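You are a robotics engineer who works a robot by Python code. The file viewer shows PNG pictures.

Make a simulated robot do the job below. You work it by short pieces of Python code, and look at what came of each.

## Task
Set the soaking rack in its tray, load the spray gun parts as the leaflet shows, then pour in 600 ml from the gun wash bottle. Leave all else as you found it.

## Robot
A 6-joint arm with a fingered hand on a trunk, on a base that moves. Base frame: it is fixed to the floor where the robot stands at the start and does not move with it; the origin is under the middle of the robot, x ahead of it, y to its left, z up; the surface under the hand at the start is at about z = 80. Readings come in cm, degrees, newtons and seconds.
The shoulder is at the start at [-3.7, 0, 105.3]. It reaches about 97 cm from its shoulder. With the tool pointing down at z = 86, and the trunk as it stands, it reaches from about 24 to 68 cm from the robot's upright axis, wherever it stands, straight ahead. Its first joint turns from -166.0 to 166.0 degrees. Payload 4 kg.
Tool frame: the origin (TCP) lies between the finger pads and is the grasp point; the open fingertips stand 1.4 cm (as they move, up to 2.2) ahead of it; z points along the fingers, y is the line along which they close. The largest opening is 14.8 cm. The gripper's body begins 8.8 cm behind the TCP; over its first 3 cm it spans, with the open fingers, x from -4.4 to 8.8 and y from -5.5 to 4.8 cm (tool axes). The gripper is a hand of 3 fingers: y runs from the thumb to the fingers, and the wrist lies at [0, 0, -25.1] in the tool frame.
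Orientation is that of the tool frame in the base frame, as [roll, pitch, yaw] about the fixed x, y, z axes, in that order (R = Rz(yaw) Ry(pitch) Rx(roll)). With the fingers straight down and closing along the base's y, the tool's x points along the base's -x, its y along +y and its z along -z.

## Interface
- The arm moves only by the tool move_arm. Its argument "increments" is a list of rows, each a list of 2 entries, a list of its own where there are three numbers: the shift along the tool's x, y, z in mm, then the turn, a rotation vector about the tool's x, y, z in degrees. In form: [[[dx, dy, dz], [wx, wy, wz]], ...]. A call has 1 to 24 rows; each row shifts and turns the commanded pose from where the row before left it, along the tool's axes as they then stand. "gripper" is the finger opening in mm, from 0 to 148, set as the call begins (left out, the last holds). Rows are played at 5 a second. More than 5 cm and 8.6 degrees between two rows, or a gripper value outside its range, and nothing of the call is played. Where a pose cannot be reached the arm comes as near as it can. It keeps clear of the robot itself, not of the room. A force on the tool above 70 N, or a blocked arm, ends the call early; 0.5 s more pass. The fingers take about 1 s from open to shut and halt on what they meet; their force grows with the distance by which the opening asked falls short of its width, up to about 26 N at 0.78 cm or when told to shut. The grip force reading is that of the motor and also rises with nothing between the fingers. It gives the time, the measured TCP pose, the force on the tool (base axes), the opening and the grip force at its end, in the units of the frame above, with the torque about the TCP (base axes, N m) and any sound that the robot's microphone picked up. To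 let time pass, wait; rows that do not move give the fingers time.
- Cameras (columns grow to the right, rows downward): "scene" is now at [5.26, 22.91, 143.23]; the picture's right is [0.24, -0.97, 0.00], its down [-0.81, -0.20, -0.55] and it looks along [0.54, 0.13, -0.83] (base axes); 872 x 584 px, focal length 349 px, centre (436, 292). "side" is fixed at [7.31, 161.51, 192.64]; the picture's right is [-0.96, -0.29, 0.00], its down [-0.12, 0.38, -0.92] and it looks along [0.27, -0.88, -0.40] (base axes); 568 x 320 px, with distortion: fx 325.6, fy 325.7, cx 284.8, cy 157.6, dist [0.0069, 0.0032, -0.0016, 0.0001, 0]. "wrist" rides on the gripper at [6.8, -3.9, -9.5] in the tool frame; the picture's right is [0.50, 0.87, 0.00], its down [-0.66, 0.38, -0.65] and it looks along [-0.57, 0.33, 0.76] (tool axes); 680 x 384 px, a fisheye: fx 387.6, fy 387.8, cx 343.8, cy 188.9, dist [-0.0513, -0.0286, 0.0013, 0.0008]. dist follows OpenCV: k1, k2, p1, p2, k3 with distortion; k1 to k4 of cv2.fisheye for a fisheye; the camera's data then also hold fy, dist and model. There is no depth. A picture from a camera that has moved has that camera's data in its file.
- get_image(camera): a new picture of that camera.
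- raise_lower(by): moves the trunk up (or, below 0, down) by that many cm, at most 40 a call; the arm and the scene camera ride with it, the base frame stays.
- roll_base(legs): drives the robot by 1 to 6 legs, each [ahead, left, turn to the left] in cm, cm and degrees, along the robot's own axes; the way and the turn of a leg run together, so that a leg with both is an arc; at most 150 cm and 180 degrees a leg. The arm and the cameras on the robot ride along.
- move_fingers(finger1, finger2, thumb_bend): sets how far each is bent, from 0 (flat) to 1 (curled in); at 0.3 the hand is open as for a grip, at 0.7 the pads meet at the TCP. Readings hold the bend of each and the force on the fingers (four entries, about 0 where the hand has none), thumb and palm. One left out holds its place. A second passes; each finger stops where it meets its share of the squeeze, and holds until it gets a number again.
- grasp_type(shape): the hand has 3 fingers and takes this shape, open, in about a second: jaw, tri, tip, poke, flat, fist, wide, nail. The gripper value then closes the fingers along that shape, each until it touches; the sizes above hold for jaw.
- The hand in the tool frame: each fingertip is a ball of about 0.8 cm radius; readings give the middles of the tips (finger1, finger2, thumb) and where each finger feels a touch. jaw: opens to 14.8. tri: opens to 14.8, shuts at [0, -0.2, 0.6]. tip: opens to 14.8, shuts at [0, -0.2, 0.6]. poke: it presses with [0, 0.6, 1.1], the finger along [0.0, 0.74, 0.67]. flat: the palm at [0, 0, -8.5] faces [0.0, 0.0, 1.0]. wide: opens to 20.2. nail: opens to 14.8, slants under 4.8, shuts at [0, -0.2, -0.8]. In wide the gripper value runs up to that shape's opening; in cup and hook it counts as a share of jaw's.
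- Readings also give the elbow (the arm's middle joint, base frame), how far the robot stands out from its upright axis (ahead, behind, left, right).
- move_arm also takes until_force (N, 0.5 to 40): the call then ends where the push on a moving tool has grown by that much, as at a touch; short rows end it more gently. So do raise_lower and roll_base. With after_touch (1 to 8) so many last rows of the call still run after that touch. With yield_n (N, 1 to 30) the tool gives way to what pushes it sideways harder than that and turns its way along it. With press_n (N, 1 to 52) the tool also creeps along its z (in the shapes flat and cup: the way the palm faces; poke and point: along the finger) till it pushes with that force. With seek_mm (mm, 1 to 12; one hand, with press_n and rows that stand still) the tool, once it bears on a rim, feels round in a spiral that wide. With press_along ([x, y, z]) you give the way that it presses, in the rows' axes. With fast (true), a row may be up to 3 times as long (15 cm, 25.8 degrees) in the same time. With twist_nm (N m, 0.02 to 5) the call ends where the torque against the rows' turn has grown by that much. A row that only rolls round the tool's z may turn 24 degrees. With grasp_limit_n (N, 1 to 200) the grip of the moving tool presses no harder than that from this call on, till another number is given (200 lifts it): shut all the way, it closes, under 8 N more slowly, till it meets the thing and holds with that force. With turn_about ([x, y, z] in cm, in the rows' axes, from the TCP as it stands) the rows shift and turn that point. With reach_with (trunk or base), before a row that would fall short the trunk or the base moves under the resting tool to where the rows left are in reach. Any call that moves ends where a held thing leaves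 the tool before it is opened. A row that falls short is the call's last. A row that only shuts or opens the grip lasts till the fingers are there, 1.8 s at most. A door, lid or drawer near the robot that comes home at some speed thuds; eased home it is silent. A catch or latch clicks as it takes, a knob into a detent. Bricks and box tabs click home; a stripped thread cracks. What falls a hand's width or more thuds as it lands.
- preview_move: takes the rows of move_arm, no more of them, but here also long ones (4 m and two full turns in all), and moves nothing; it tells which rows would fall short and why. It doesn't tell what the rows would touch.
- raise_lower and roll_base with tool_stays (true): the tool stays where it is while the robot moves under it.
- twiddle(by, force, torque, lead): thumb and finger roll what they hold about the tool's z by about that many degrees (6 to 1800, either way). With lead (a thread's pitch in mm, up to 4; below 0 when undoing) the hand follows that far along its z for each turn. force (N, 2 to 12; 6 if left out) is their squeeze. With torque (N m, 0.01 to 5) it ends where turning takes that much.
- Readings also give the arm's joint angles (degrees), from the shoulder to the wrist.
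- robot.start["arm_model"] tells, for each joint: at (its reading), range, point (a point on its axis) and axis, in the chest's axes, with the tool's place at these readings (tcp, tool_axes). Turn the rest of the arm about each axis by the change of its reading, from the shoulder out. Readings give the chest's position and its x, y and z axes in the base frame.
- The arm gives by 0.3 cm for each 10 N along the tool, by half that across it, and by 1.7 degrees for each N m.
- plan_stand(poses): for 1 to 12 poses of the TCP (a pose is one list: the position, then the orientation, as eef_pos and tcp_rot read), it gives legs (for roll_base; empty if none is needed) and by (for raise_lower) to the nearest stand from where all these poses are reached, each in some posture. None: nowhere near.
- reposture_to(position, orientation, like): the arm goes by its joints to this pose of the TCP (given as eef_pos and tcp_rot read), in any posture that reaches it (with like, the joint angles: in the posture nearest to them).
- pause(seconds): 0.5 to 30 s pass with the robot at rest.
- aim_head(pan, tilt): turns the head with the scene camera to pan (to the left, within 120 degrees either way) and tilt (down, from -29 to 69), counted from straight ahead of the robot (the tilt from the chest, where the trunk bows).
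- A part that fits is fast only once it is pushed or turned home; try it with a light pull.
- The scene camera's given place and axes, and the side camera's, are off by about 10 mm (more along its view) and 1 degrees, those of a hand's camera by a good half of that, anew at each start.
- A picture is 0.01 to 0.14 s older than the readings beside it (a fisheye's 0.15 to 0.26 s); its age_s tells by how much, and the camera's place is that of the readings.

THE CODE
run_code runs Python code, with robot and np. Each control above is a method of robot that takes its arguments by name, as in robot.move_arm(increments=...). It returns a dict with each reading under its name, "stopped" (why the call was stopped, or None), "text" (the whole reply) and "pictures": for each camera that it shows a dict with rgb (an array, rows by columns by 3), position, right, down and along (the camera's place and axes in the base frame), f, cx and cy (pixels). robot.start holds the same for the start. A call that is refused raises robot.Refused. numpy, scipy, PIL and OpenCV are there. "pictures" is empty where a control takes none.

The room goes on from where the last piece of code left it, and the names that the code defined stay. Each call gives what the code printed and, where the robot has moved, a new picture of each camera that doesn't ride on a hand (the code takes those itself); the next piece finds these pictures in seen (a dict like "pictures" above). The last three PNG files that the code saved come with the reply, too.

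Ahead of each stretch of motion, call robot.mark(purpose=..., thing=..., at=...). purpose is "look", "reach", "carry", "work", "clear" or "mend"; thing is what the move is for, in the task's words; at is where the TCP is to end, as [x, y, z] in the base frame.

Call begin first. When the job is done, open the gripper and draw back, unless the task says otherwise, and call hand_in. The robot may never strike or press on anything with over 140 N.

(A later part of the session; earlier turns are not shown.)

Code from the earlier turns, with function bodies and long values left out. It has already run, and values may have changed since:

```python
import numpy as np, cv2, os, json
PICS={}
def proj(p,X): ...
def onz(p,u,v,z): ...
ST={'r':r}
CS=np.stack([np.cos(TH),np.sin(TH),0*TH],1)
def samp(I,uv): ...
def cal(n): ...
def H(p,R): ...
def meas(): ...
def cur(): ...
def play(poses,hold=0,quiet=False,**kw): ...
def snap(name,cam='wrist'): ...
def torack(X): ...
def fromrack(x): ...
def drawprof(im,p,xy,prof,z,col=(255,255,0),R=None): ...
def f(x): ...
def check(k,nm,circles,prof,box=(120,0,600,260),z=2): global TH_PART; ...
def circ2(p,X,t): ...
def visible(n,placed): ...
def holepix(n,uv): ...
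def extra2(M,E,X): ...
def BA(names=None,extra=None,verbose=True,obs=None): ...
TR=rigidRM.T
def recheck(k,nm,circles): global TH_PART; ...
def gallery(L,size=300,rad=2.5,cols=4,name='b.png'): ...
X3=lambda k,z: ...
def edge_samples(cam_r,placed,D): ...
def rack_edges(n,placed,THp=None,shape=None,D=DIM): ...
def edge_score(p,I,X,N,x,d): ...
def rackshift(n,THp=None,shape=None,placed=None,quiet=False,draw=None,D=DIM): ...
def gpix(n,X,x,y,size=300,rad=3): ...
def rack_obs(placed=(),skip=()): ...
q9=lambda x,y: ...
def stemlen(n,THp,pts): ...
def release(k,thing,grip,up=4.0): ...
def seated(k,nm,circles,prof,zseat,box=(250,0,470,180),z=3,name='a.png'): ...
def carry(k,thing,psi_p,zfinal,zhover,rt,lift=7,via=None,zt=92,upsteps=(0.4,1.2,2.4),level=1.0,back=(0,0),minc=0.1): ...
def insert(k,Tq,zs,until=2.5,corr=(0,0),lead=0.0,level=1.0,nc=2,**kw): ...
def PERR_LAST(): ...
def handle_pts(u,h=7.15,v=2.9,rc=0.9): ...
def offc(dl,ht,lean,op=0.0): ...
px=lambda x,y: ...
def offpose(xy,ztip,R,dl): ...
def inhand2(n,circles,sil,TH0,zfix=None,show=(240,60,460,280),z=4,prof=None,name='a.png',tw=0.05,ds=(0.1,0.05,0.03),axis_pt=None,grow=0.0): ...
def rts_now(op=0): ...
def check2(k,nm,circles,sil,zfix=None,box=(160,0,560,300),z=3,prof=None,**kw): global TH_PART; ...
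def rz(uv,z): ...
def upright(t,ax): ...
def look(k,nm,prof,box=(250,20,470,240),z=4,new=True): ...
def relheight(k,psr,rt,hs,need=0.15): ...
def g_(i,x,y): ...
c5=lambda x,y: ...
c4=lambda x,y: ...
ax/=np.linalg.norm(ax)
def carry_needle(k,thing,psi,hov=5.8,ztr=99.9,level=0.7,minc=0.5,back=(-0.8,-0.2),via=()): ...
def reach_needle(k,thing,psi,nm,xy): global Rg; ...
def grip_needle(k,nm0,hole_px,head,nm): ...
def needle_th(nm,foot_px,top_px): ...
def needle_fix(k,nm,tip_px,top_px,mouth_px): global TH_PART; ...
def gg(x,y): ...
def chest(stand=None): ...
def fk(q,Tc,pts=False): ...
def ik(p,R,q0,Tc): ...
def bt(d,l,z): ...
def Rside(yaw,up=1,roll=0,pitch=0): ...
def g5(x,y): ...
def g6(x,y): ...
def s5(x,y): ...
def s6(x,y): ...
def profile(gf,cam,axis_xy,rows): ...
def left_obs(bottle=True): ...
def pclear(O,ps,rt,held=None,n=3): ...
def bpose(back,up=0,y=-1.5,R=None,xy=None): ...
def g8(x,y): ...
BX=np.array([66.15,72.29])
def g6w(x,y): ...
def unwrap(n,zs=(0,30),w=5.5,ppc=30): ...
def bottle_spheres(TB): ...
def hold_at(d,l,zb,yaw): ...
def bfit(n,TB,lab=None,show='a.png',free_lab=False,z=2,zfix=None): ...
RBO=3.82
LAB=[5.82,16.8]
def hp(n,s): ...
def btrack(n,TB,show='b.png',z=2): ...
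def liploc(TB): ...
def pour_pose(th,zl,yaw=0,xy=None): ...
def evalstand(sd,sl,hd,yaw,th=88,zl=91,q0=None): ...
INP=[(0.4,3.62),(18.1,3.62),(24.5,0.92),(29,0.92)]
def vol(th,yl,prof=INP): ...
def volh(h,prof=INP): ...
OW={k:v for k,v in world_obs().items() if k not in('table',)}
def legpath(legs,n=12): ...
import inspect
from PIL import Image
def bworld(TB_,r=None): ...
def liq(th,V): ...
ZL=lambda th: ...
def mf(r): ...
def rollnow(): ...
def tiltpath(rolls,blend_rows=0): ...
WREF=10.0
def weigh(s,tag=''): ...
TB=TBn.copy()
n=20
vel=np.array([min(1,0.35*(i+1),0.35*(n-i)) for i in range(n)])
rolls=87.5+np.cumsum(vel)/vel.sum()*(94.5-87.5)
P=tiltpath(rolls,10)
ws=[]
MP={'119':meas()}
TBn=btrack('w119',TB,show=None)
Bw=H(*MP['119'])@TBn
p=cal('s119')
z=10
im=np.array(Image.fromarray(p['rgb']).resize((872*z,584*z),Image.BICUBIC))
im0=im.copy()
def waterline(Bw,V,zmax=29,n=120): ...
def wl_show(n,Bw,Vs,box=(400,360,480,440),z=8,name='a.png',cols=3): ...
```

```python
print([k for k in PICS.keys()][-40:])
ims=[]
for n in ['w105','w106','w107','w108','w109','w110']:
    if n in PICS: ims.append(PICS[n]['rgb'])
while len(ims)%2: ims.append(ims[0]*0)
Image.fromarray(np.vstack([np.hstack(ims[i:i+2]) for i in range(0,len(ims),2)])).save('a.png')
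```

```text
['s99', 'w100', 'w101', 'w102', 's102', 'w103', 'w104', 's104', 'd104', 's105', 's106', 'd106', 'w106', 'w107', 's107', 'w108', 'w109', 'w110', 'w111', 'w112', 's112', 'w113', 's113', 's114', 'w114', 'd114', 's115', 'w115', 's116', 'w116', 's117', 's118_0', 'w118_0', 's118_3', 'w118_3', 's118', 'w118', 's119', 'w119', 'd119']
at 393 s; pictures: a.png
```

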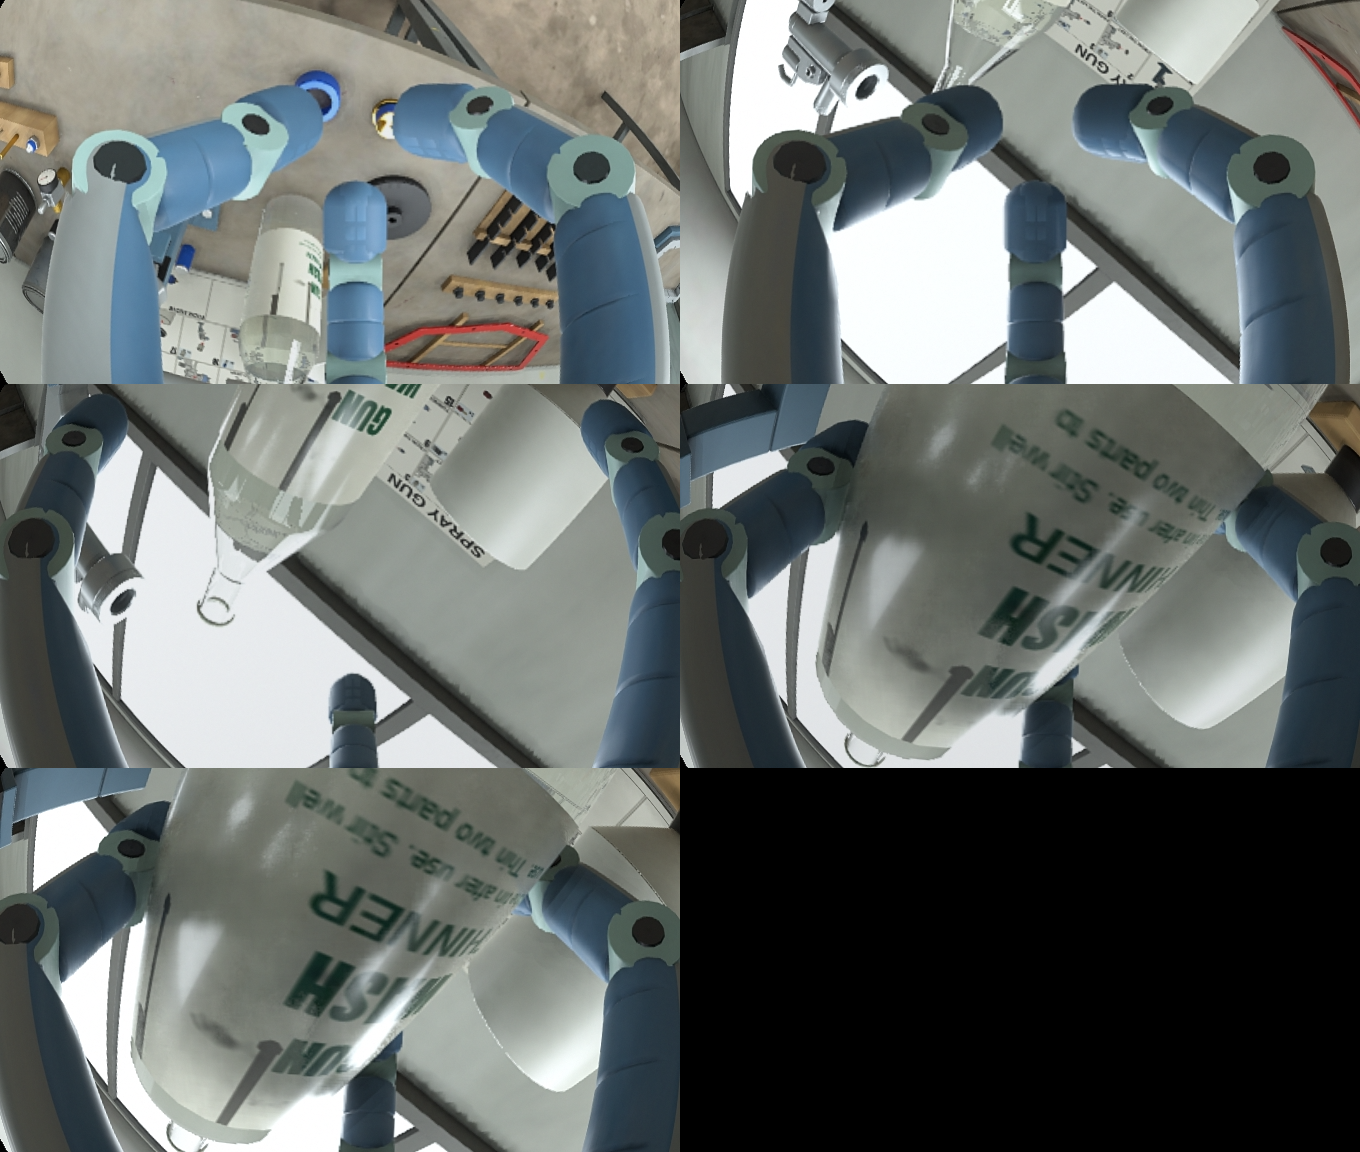

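```python
p=cal('w108'); z=6
im=np.array(Image.fromarray(p['rgb']).resize((680*z,384*z),Image.BICUBIC)); im0=im.copy()
B0=np.array([*BX,79.9])
drawprof(im,p,B0,[(LAB[1],RBO),(18.0,3.8),(24.5,1.1),(29,1.38)],z,(255,0,255),np.eye(3))
drawprof(im,p,B0,[(18.1,3.62),(20.5,np.interp(20.5,*zip(*INP))),(29,0.92)],z,(255,0,0),np.eye(3))
Image.fromarray(np.hstack([im0[50*z:250*z,190*z:380*z],im[50*z:250*z,190*z:380*z]])).resize((1900,1000)).save('a.png')
ims=[]
for n in ['s115','s116','s117','s118_0','s118','s119']:
    a=np.array(Image.fromarray(PICS[n]['rgb']).crop((495,300,580,375)).resize((85*7,75*7),Image.BICUBIC)).astype(float)
    ims.append(np.clip(255*(a/255*1.5)**0.8,0,255).astype(np.uint8))
Image.fromarray(np.vstack([np.hstack(ims[:3]),np.hstack(ims[3:])])).save('b.png')
```

```text
at 393 s; pictures: a.png, b.png
```

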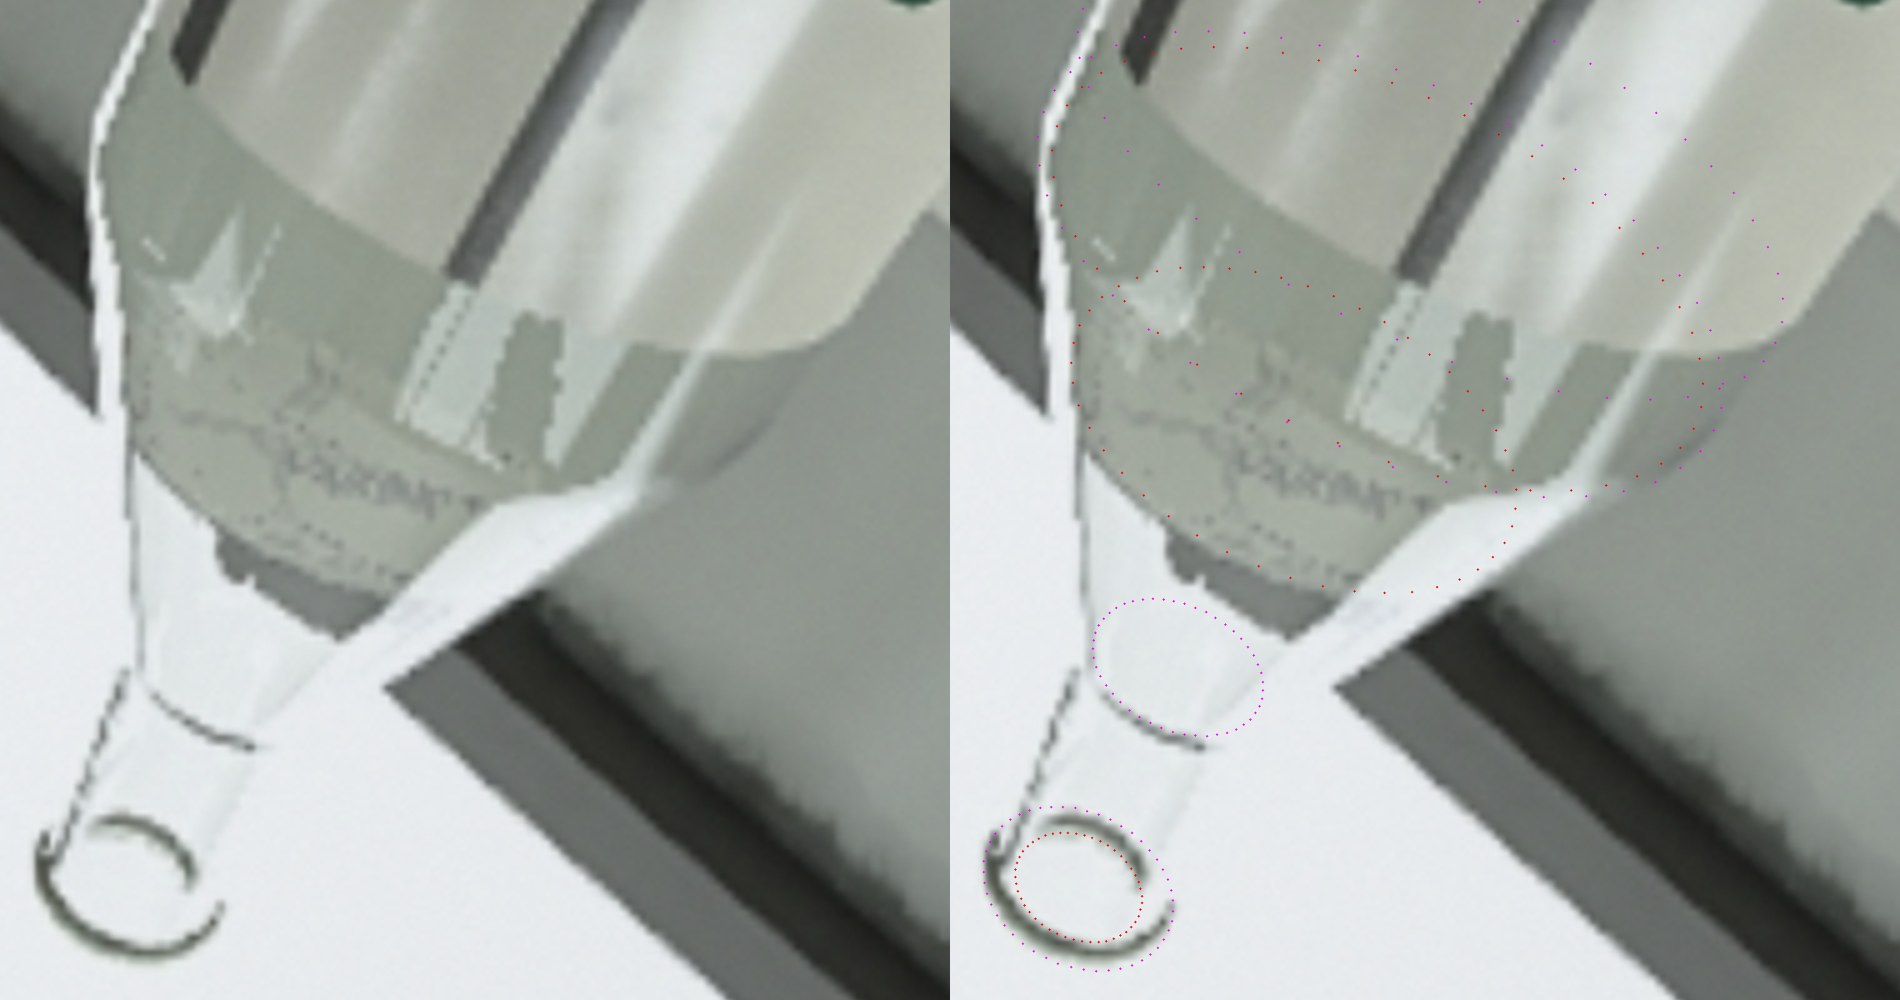

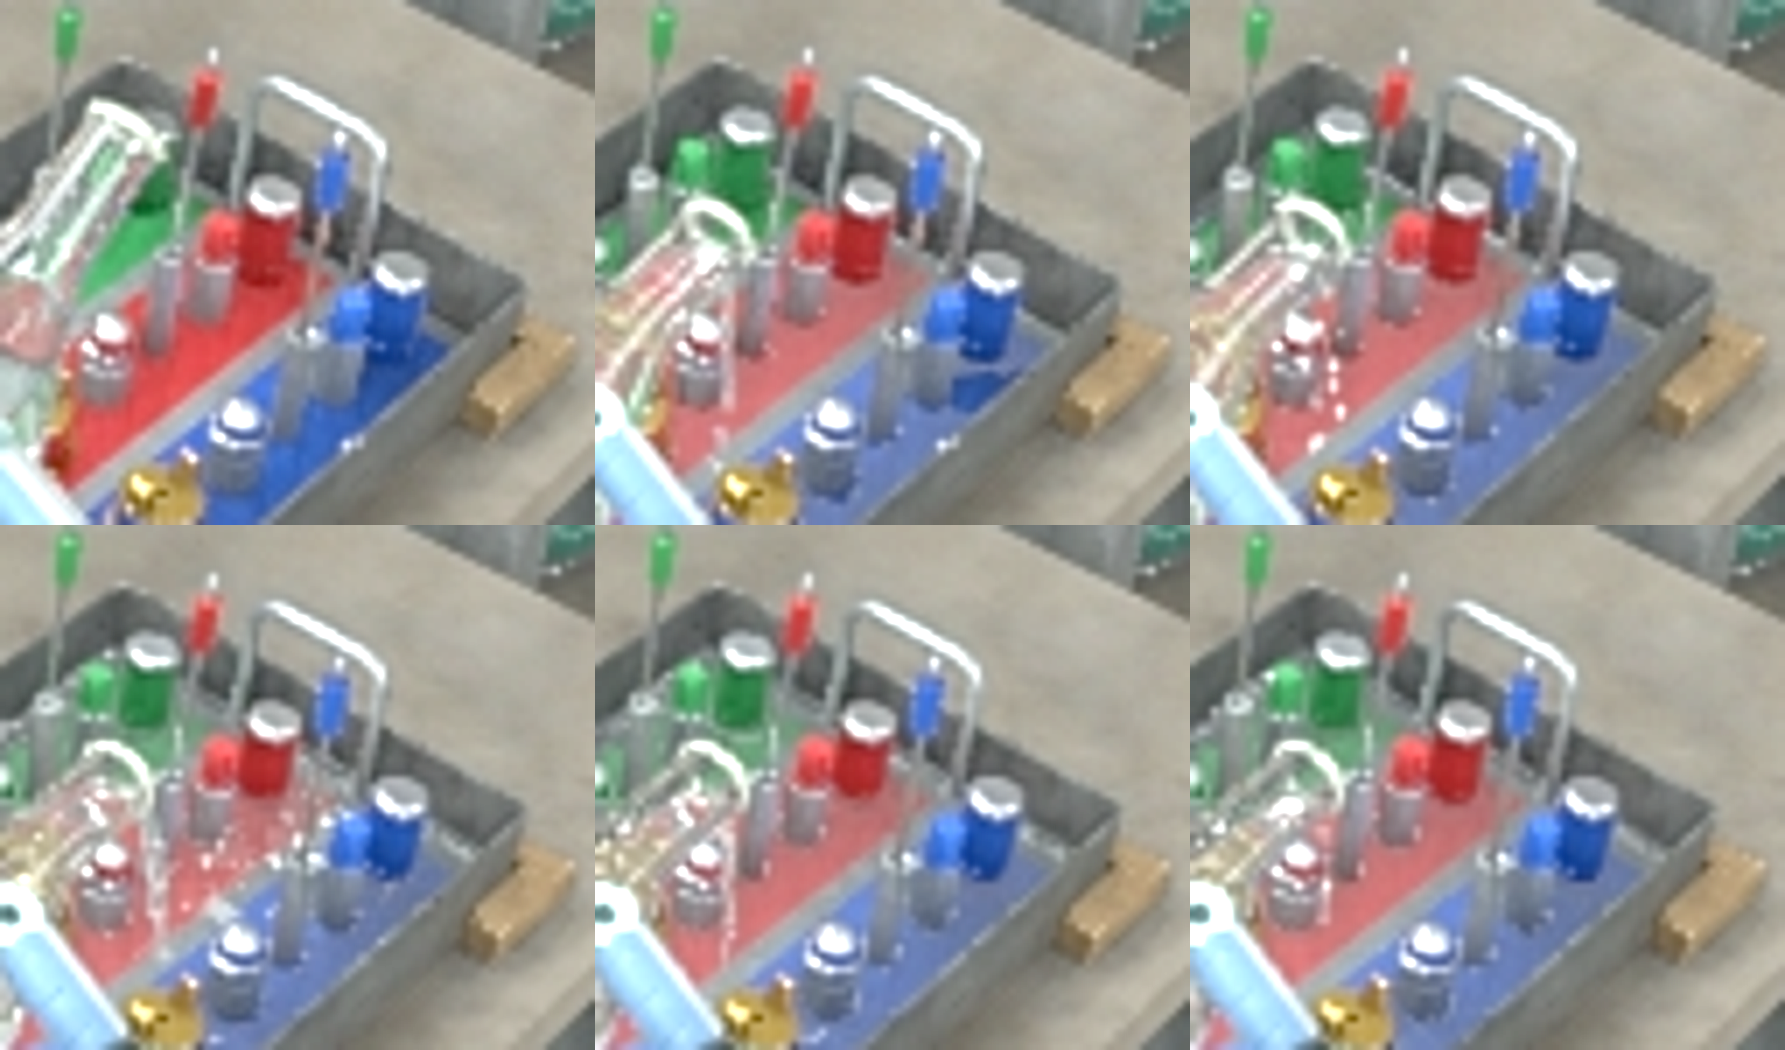

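```python
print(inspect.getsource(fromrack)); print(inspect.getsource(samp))
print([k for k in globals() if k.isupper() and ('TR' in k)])
print({k:(v[0].__name__,v[1:]) for k,v in OW.items() if 'tray' in k or 'rim' in k or 'wall' in k})
p=cal('s115'); z=8
im=np.array(Image.fromarray(p['rgb']).resize((872*z,584*z),Image.BICUBIC))
Image.fromarray(im[295*z:400*z,430*z:585*z]).save('a.png')
for nm,uv in [('far right',(512.3,308.6)),('near right',(569.5,340.3)),('far left',(447.8,352.2))]:
    print(nm,torack(onz(p,uv,84.6)))
```

```text
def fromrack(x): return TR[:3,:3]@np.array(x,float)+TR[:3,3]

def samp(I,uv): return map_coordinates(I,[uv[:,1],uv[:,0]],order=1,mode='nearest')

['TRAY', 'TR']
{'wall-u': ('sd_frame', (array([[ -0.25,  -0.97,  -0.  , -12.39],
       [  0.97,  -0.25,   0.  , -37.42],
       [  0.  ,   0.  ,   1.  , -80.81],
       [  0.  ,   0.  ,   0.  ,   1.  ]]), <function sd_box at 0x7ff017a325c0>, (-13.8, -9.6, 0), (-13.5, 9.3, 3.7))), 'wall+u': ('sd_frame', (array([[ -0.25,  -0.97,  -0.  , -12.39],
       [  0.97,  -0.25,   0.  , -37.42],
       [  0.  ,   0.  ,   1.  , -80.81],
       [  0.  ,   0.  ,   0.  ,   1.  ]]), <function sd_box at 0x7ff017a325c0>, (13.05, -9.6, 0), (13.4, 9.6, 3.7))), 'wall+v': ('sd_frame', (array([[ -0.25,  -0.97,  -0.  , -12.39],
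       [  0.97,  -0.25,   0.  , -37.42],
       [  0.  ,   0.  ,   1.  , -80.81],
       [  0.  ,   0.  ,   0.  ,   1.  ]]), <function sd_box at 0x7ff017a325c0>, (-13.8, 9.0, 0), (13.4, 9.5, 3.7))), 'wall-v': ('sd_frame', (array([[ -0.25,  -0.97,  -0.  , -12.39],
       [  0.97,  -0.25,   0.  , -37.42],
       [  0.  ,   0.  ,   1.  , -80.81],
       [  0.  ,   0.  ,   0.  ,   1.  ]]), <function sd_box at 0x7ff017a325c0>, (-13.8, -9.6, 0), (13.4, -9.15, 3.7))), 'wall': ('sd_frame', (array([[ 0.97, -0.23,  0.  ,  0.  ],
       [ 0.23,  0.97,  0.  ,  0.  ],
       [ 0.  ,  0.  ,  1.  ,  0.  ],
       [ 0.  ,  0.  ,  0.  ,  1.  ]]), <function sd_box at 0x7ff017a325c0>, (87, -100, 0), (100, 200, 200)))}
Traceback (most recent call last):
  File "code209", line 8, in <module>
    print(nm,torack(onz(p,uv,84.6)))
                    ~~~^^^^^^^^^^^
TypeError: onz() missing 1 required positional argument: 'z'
at 393 s; pictures: a.png
```

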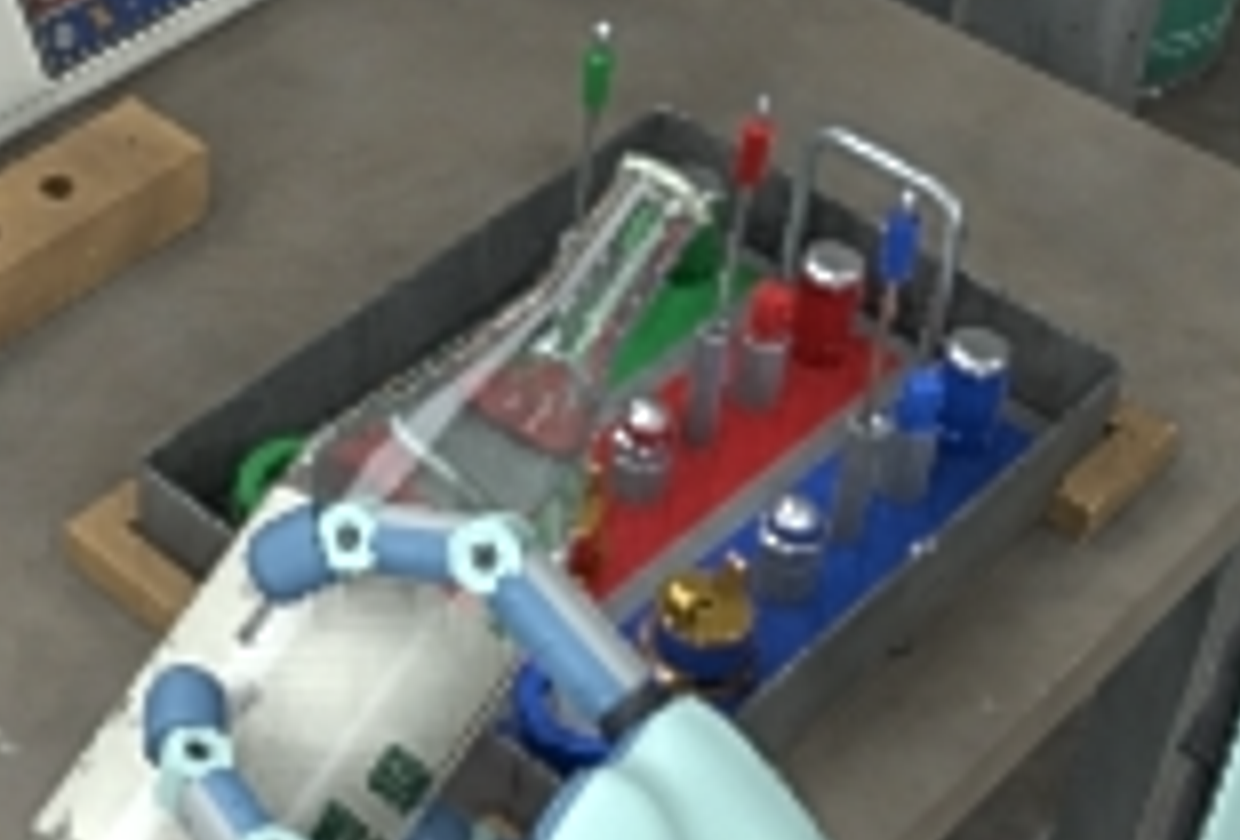

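```python
def wallimg(n,which,zs=np.arange(5,-1.5,-0.025)):
    p=cal(n); I=p['rgb'].astype(float)
    if which=='end': s=np.arange(9.5,-9.5,-0.025); Q=np.stack([np.full((len(zs),len(s)),13.1),np.tile(s,(len(zs),1)),np.tile(zs[:,None],(1,len(s)))],-1)
    else: s=np.arange(-13.5,13.3,0.025); Q=np.stack([np.tile(s,(len(zs),1)),np.full((len(zs),len(s)),9.1),np.tile(zs[:,None],(1,len(s)))],-1)
    X=Q.reshape(-1,3)@TR[:3,:3].T+TR[:3,3]; uv=proj(p,X).reshape(len(zs),len(s),2).astype(np.float32)
    return cv2.remap(p['rgb'],uv[...,0],uv[...,1],cv2.INTER_CUBIC),s,zs
def walls(names,name='a.png'):
    rows=[]
    for n in names:
        a=np.hstack([wallimg(n,'back')[0],wallimg(n,'end')[0]]).astype(float); a=np.clip(255*(a/255*1.8)**0.9,0,255).astype(np.uint8).copy()
        for zz in (0,1,2): a[int((5-zz)/0.025),::12]=(255,255,0)
        cv2.putText(a,n,(5,20),0,0.7,(255,0,0),2); rows.append(a)
    Image.fromarray(np.vstack(rows)).save(name)
walls(['s115','s116','s117','s118_0','s118','s119'])
import matplotlib; matplotlib.use('Agg'); import matplotlib.pyplot as plt
fig,ax=plt.subplots(1,2,figsize=(16,7))
for n in ['s115','s116','s117','s118_0','s118_3','s118','s119']:
    a,s,zs=wallimg(n,'end'); g=a.astype(float).mean(2); ax[0].plot(zs,g[:,(s<-5.6)&(s>-7)].mean(1),label=n)
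    a,s,zs=wallimg(n,'back'); g=a.astype(float).mean(2); ax[1].plot(zs,g[:,(s>-1)&(s<2)].mean(1),label=n)
for a in ax: a.grid(); a.legend()
plt.tight_layout(); plt.savefig('b.png')
```

```text
Traceback (most recent call last):
  File "code210", line 15, in <module>
    import matplotlib; matplotlib.use('Agg'); import matplotlib.pyplot as plt
    ^^^^^^^^^^^^^^^^^
ModuleNotFoundError: No module named 'matplotlib'
at 393 s; pictures: a.png
```

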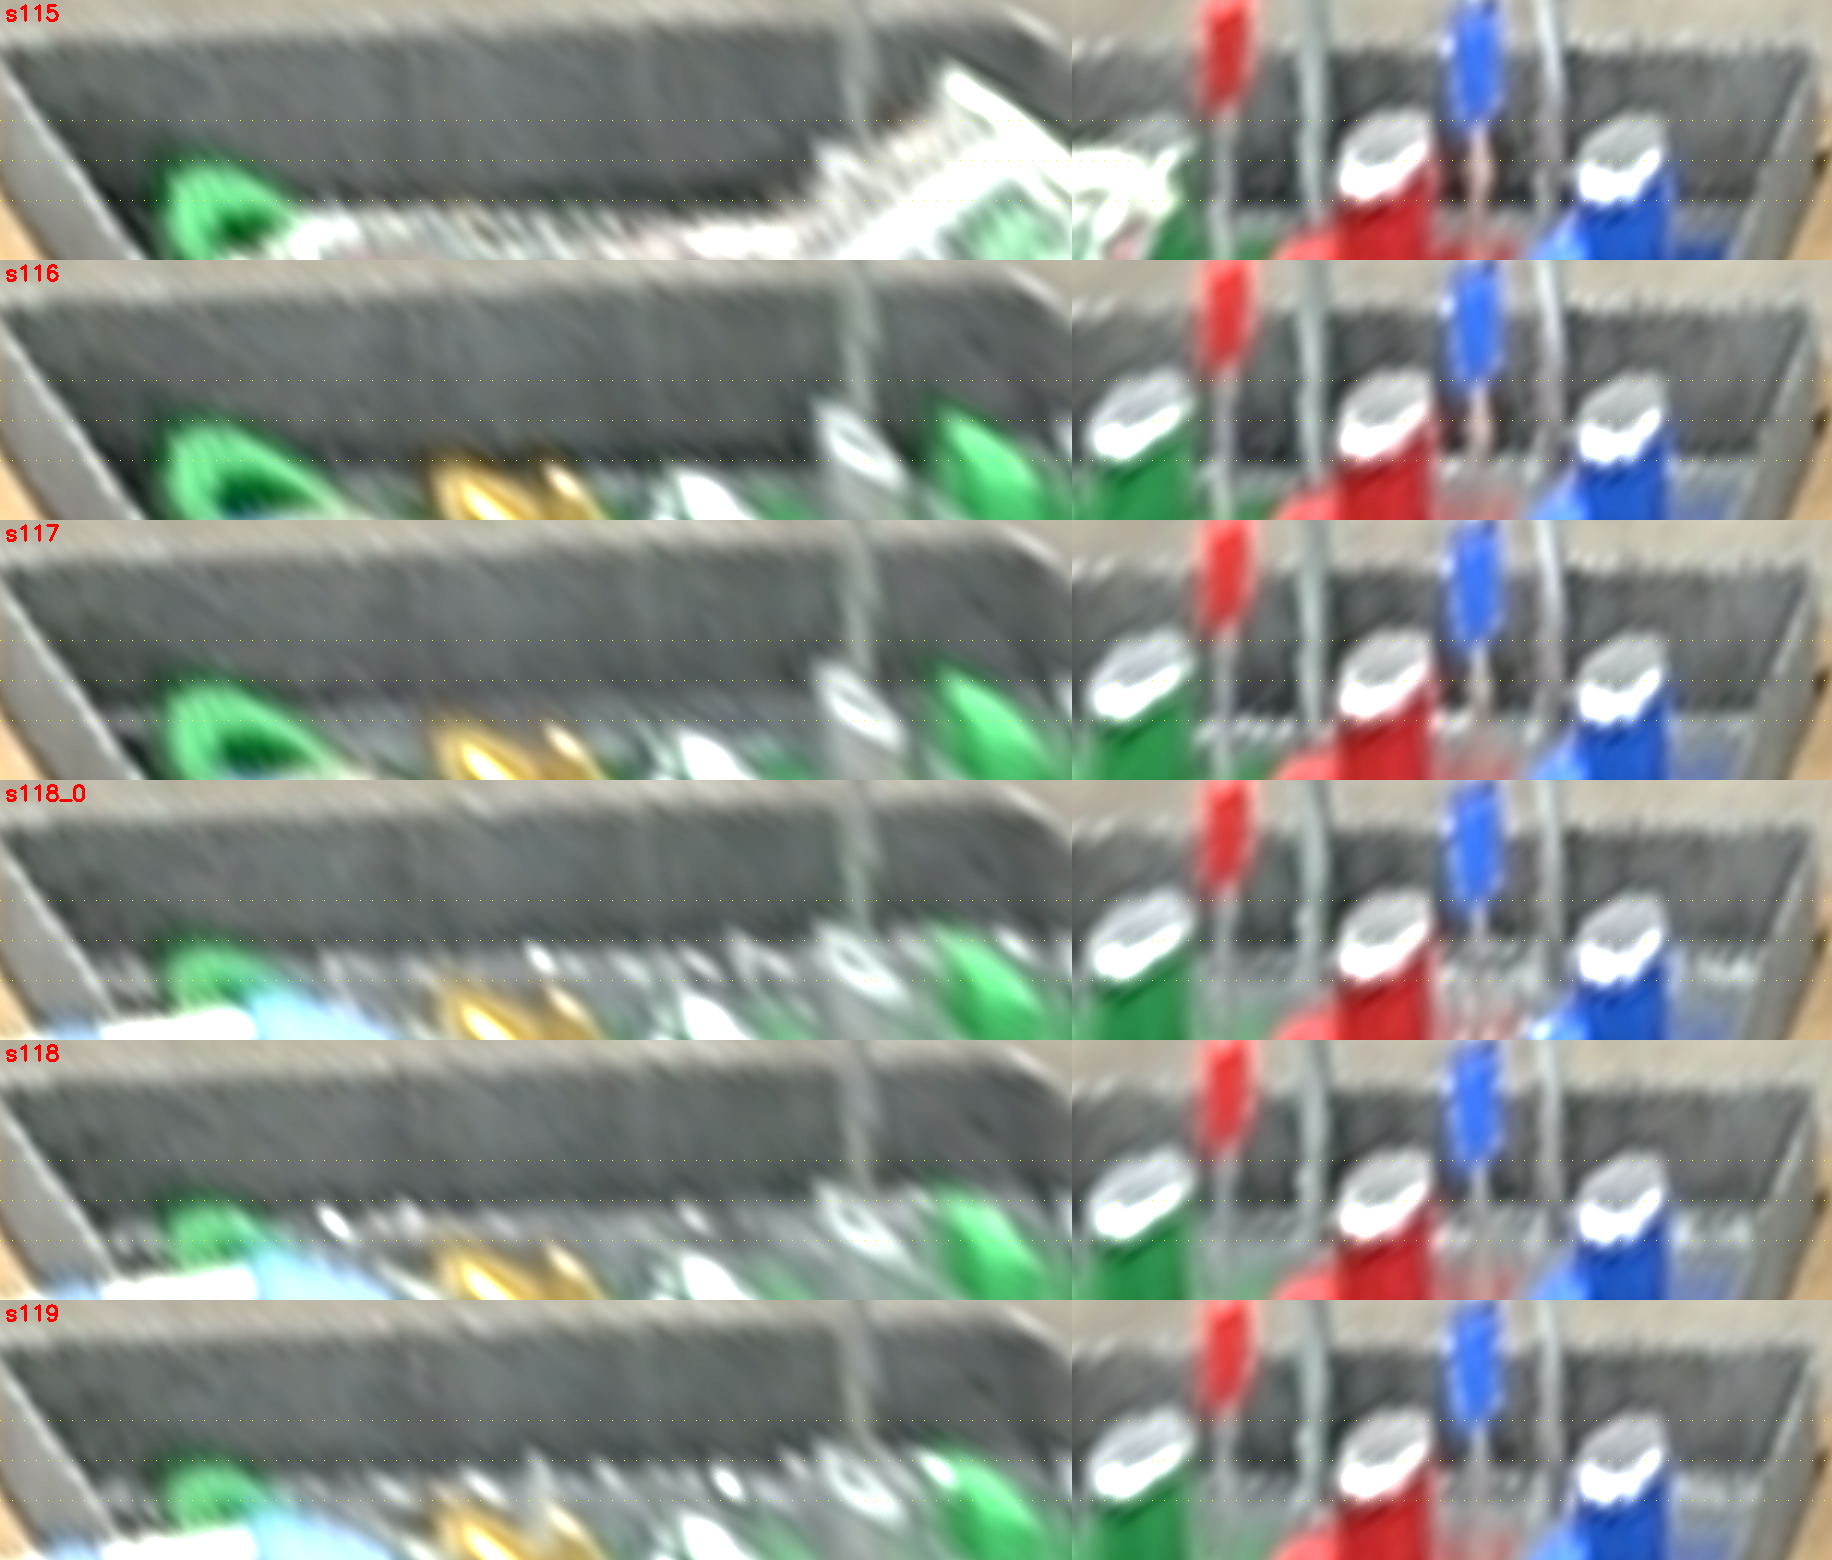

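```python
TB=TBn.copy(); HB=bottle_spheres(TB)
for th in [88.7,90,91,92,93,93.5,94,95]: print(th,round(vol(th,-0.40)),end='; ')
print()
n=12; vel=np.array([min(1,0.35*(i+1),0.35*(n-i)) for i in range(n)])
rolls=94.5+np.cumsum(vel)/vel.sum()*(98.2-94.5)
P=tiltpath(rolls,10); cl=pclear(OW,[cur()]+P,3.5,held=HB); print(cl)
assert cl[0][0]>1.2
r=play(P)
for i in range(5):
    w_=weigh(2.0); ff=ST['r']['finger forces']; wf=ff[4]-ff[0]-ff[1]; print('   by fingers %.2f'%wf)
    if i<3 and WREF-(w_+wf)/2>5.0:
        r=play(tiltpath(np.linspace(97,84,7))); print('tilted back'); break
q=snap('s120','scene'); w=snap('w120','wrist'); MP['120']=meas()
```

```text
88.7 425; 90 362; 91 314; 92 267; 93 222; 93.5 200; 94 179; 95 139; 
[(2.17, 'h-12_2', 'held', 0.0), (2.17, 'h-12_3', 'held', 0.0), (2.62, 'h-12_4', 'held', 0.0)]
t 398.5 p [34.79, 0.73, 95.24] psi -97.7 zax [0.991, -0.133, 0.003] F [-0.9, 0.4, -7.5] T [-0.06, 0.0, 0.0] w 7.29 g 26.1 ff [14.2, 17.4, 0.1]   ['touch: [[1.83, 1.68, 0.26], [-1.72, 2.02, 0.22], [-0.01, -5.45, 0.56]]', "joints allow a turn about the tool's z of: [150.0, -190.0]"]
 t 400.6 roll 98.2 W 6.26 dW 3.74 T [-0.06, -0.04, -0.02] ff [14.4, 17.6, 0.1, 0.0, 37.9, 0.1] tips [[1.91, 2.22, 0.17], [-1.74, 2.49, 0.25], [0.01, -5.77, 0.56]] []
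   by fingers 5.90
 t 402.7 roll 98.2 W 5.90 dW 4.10 T [-0.08, -0.02, -0.01] ff [14.3, 17.6, 0.1, 0.0, 37.9, 0.0] tips [[1.91, 2.22, 0.17], [-1.74, 2.49, 0.25], [0.01, -5.77, 0.56]] []
   by fingers 6.00
 t 404.7 roll 98.2 W 5.76 dW 4.24 T [-0.06, -0.02, -0.02] ff [14.5, 17.7, 0.1, 0.0, 37.7, 0.1] tips [[1.91, 2.22, 0.17], [-1.74, 2.49, 0.25], [0.01, -5.77, 0.56]] []
   by fingers 5.50
 t 406.8 roll 98.2 W 5.23 dW 4.77 T [-0.05, -0.01, -0.01] ff [14.5, 17.6, 0.0, 0.0, 37.8, 0.0] tips [[1.91, 2.22, 0.17], [-1.74, 2.49, 0.25], [0.01, -5.77, 0.56]] []
   by fingers 5.70
 t 408.8 roll 98.2 W 5.52 dW 4.48 T [-0.04, -0.03, -0.02] ff [14.4, 17.7, 0.0, 0.1, 37.6, 0.0] tips [[1.91, 2.22, 0.17], [-1.74, 2.49, 0.25], [0.01, -5.77, 0.56]] []
   by fingers 5.50
at 409 s; pictures: scene, side
```

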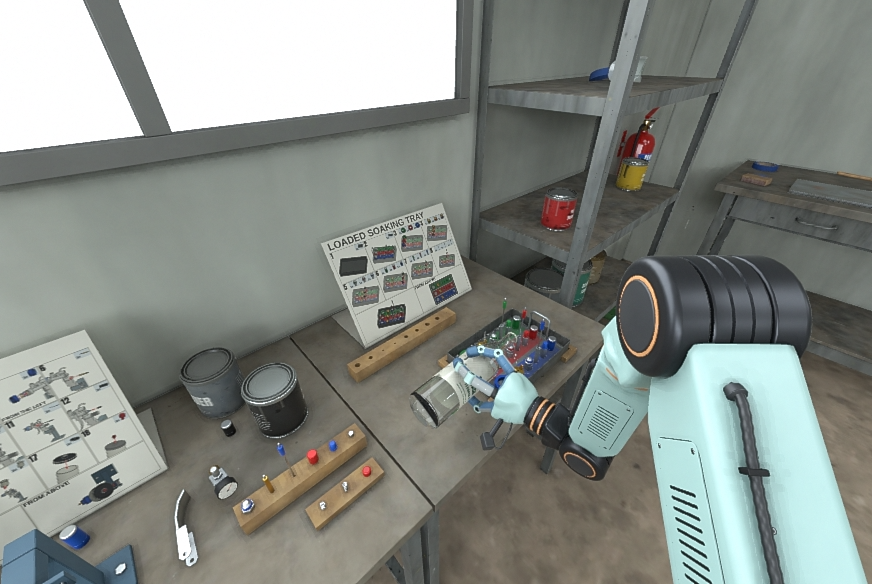

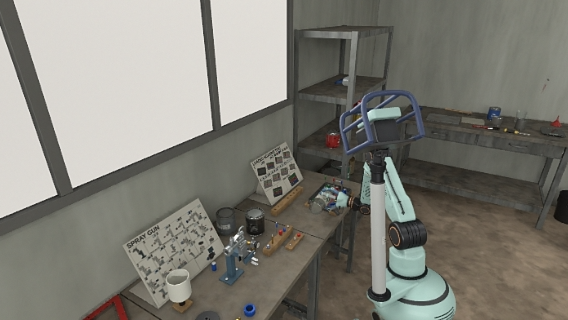

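```python
q=snap('s121','scene'); w=snap('w121','wrist'); MP['121']=meas()
TBn=btrack('w121',TB,show=None); Bw=H(*MP['121'])@TBn; print('tilt',np.degrees(np.arccos(Bw[2,2])))
wl_show('s121',Bw,[170,210,250,290,330],box=(402,358,482,438))
walls(['s116','s119','s121'],'b.png')
Image.fromarray(np.vstack([np.hstack([PICS[n]['rgb'][250:384,60:330] for n in ['w116','w118_0']]),np.hstack([PICS[n]['rgb'][250:384,60:330] for n in ['w119','w121']])])).resize((1620,804),Image.BICUBIC).save('c.png')
```

```text
w121 base [12.13 -2.94  0.1 ] axis [-0.995, 0.098, -0.036] mid [ 0.69 -1.81 -0.31] mouth [-16.71  -0.09  -0.94] ncc 0.80
tilt 92.79209372431073
at 412 s; pictures: a.png, b.png, c.png
```

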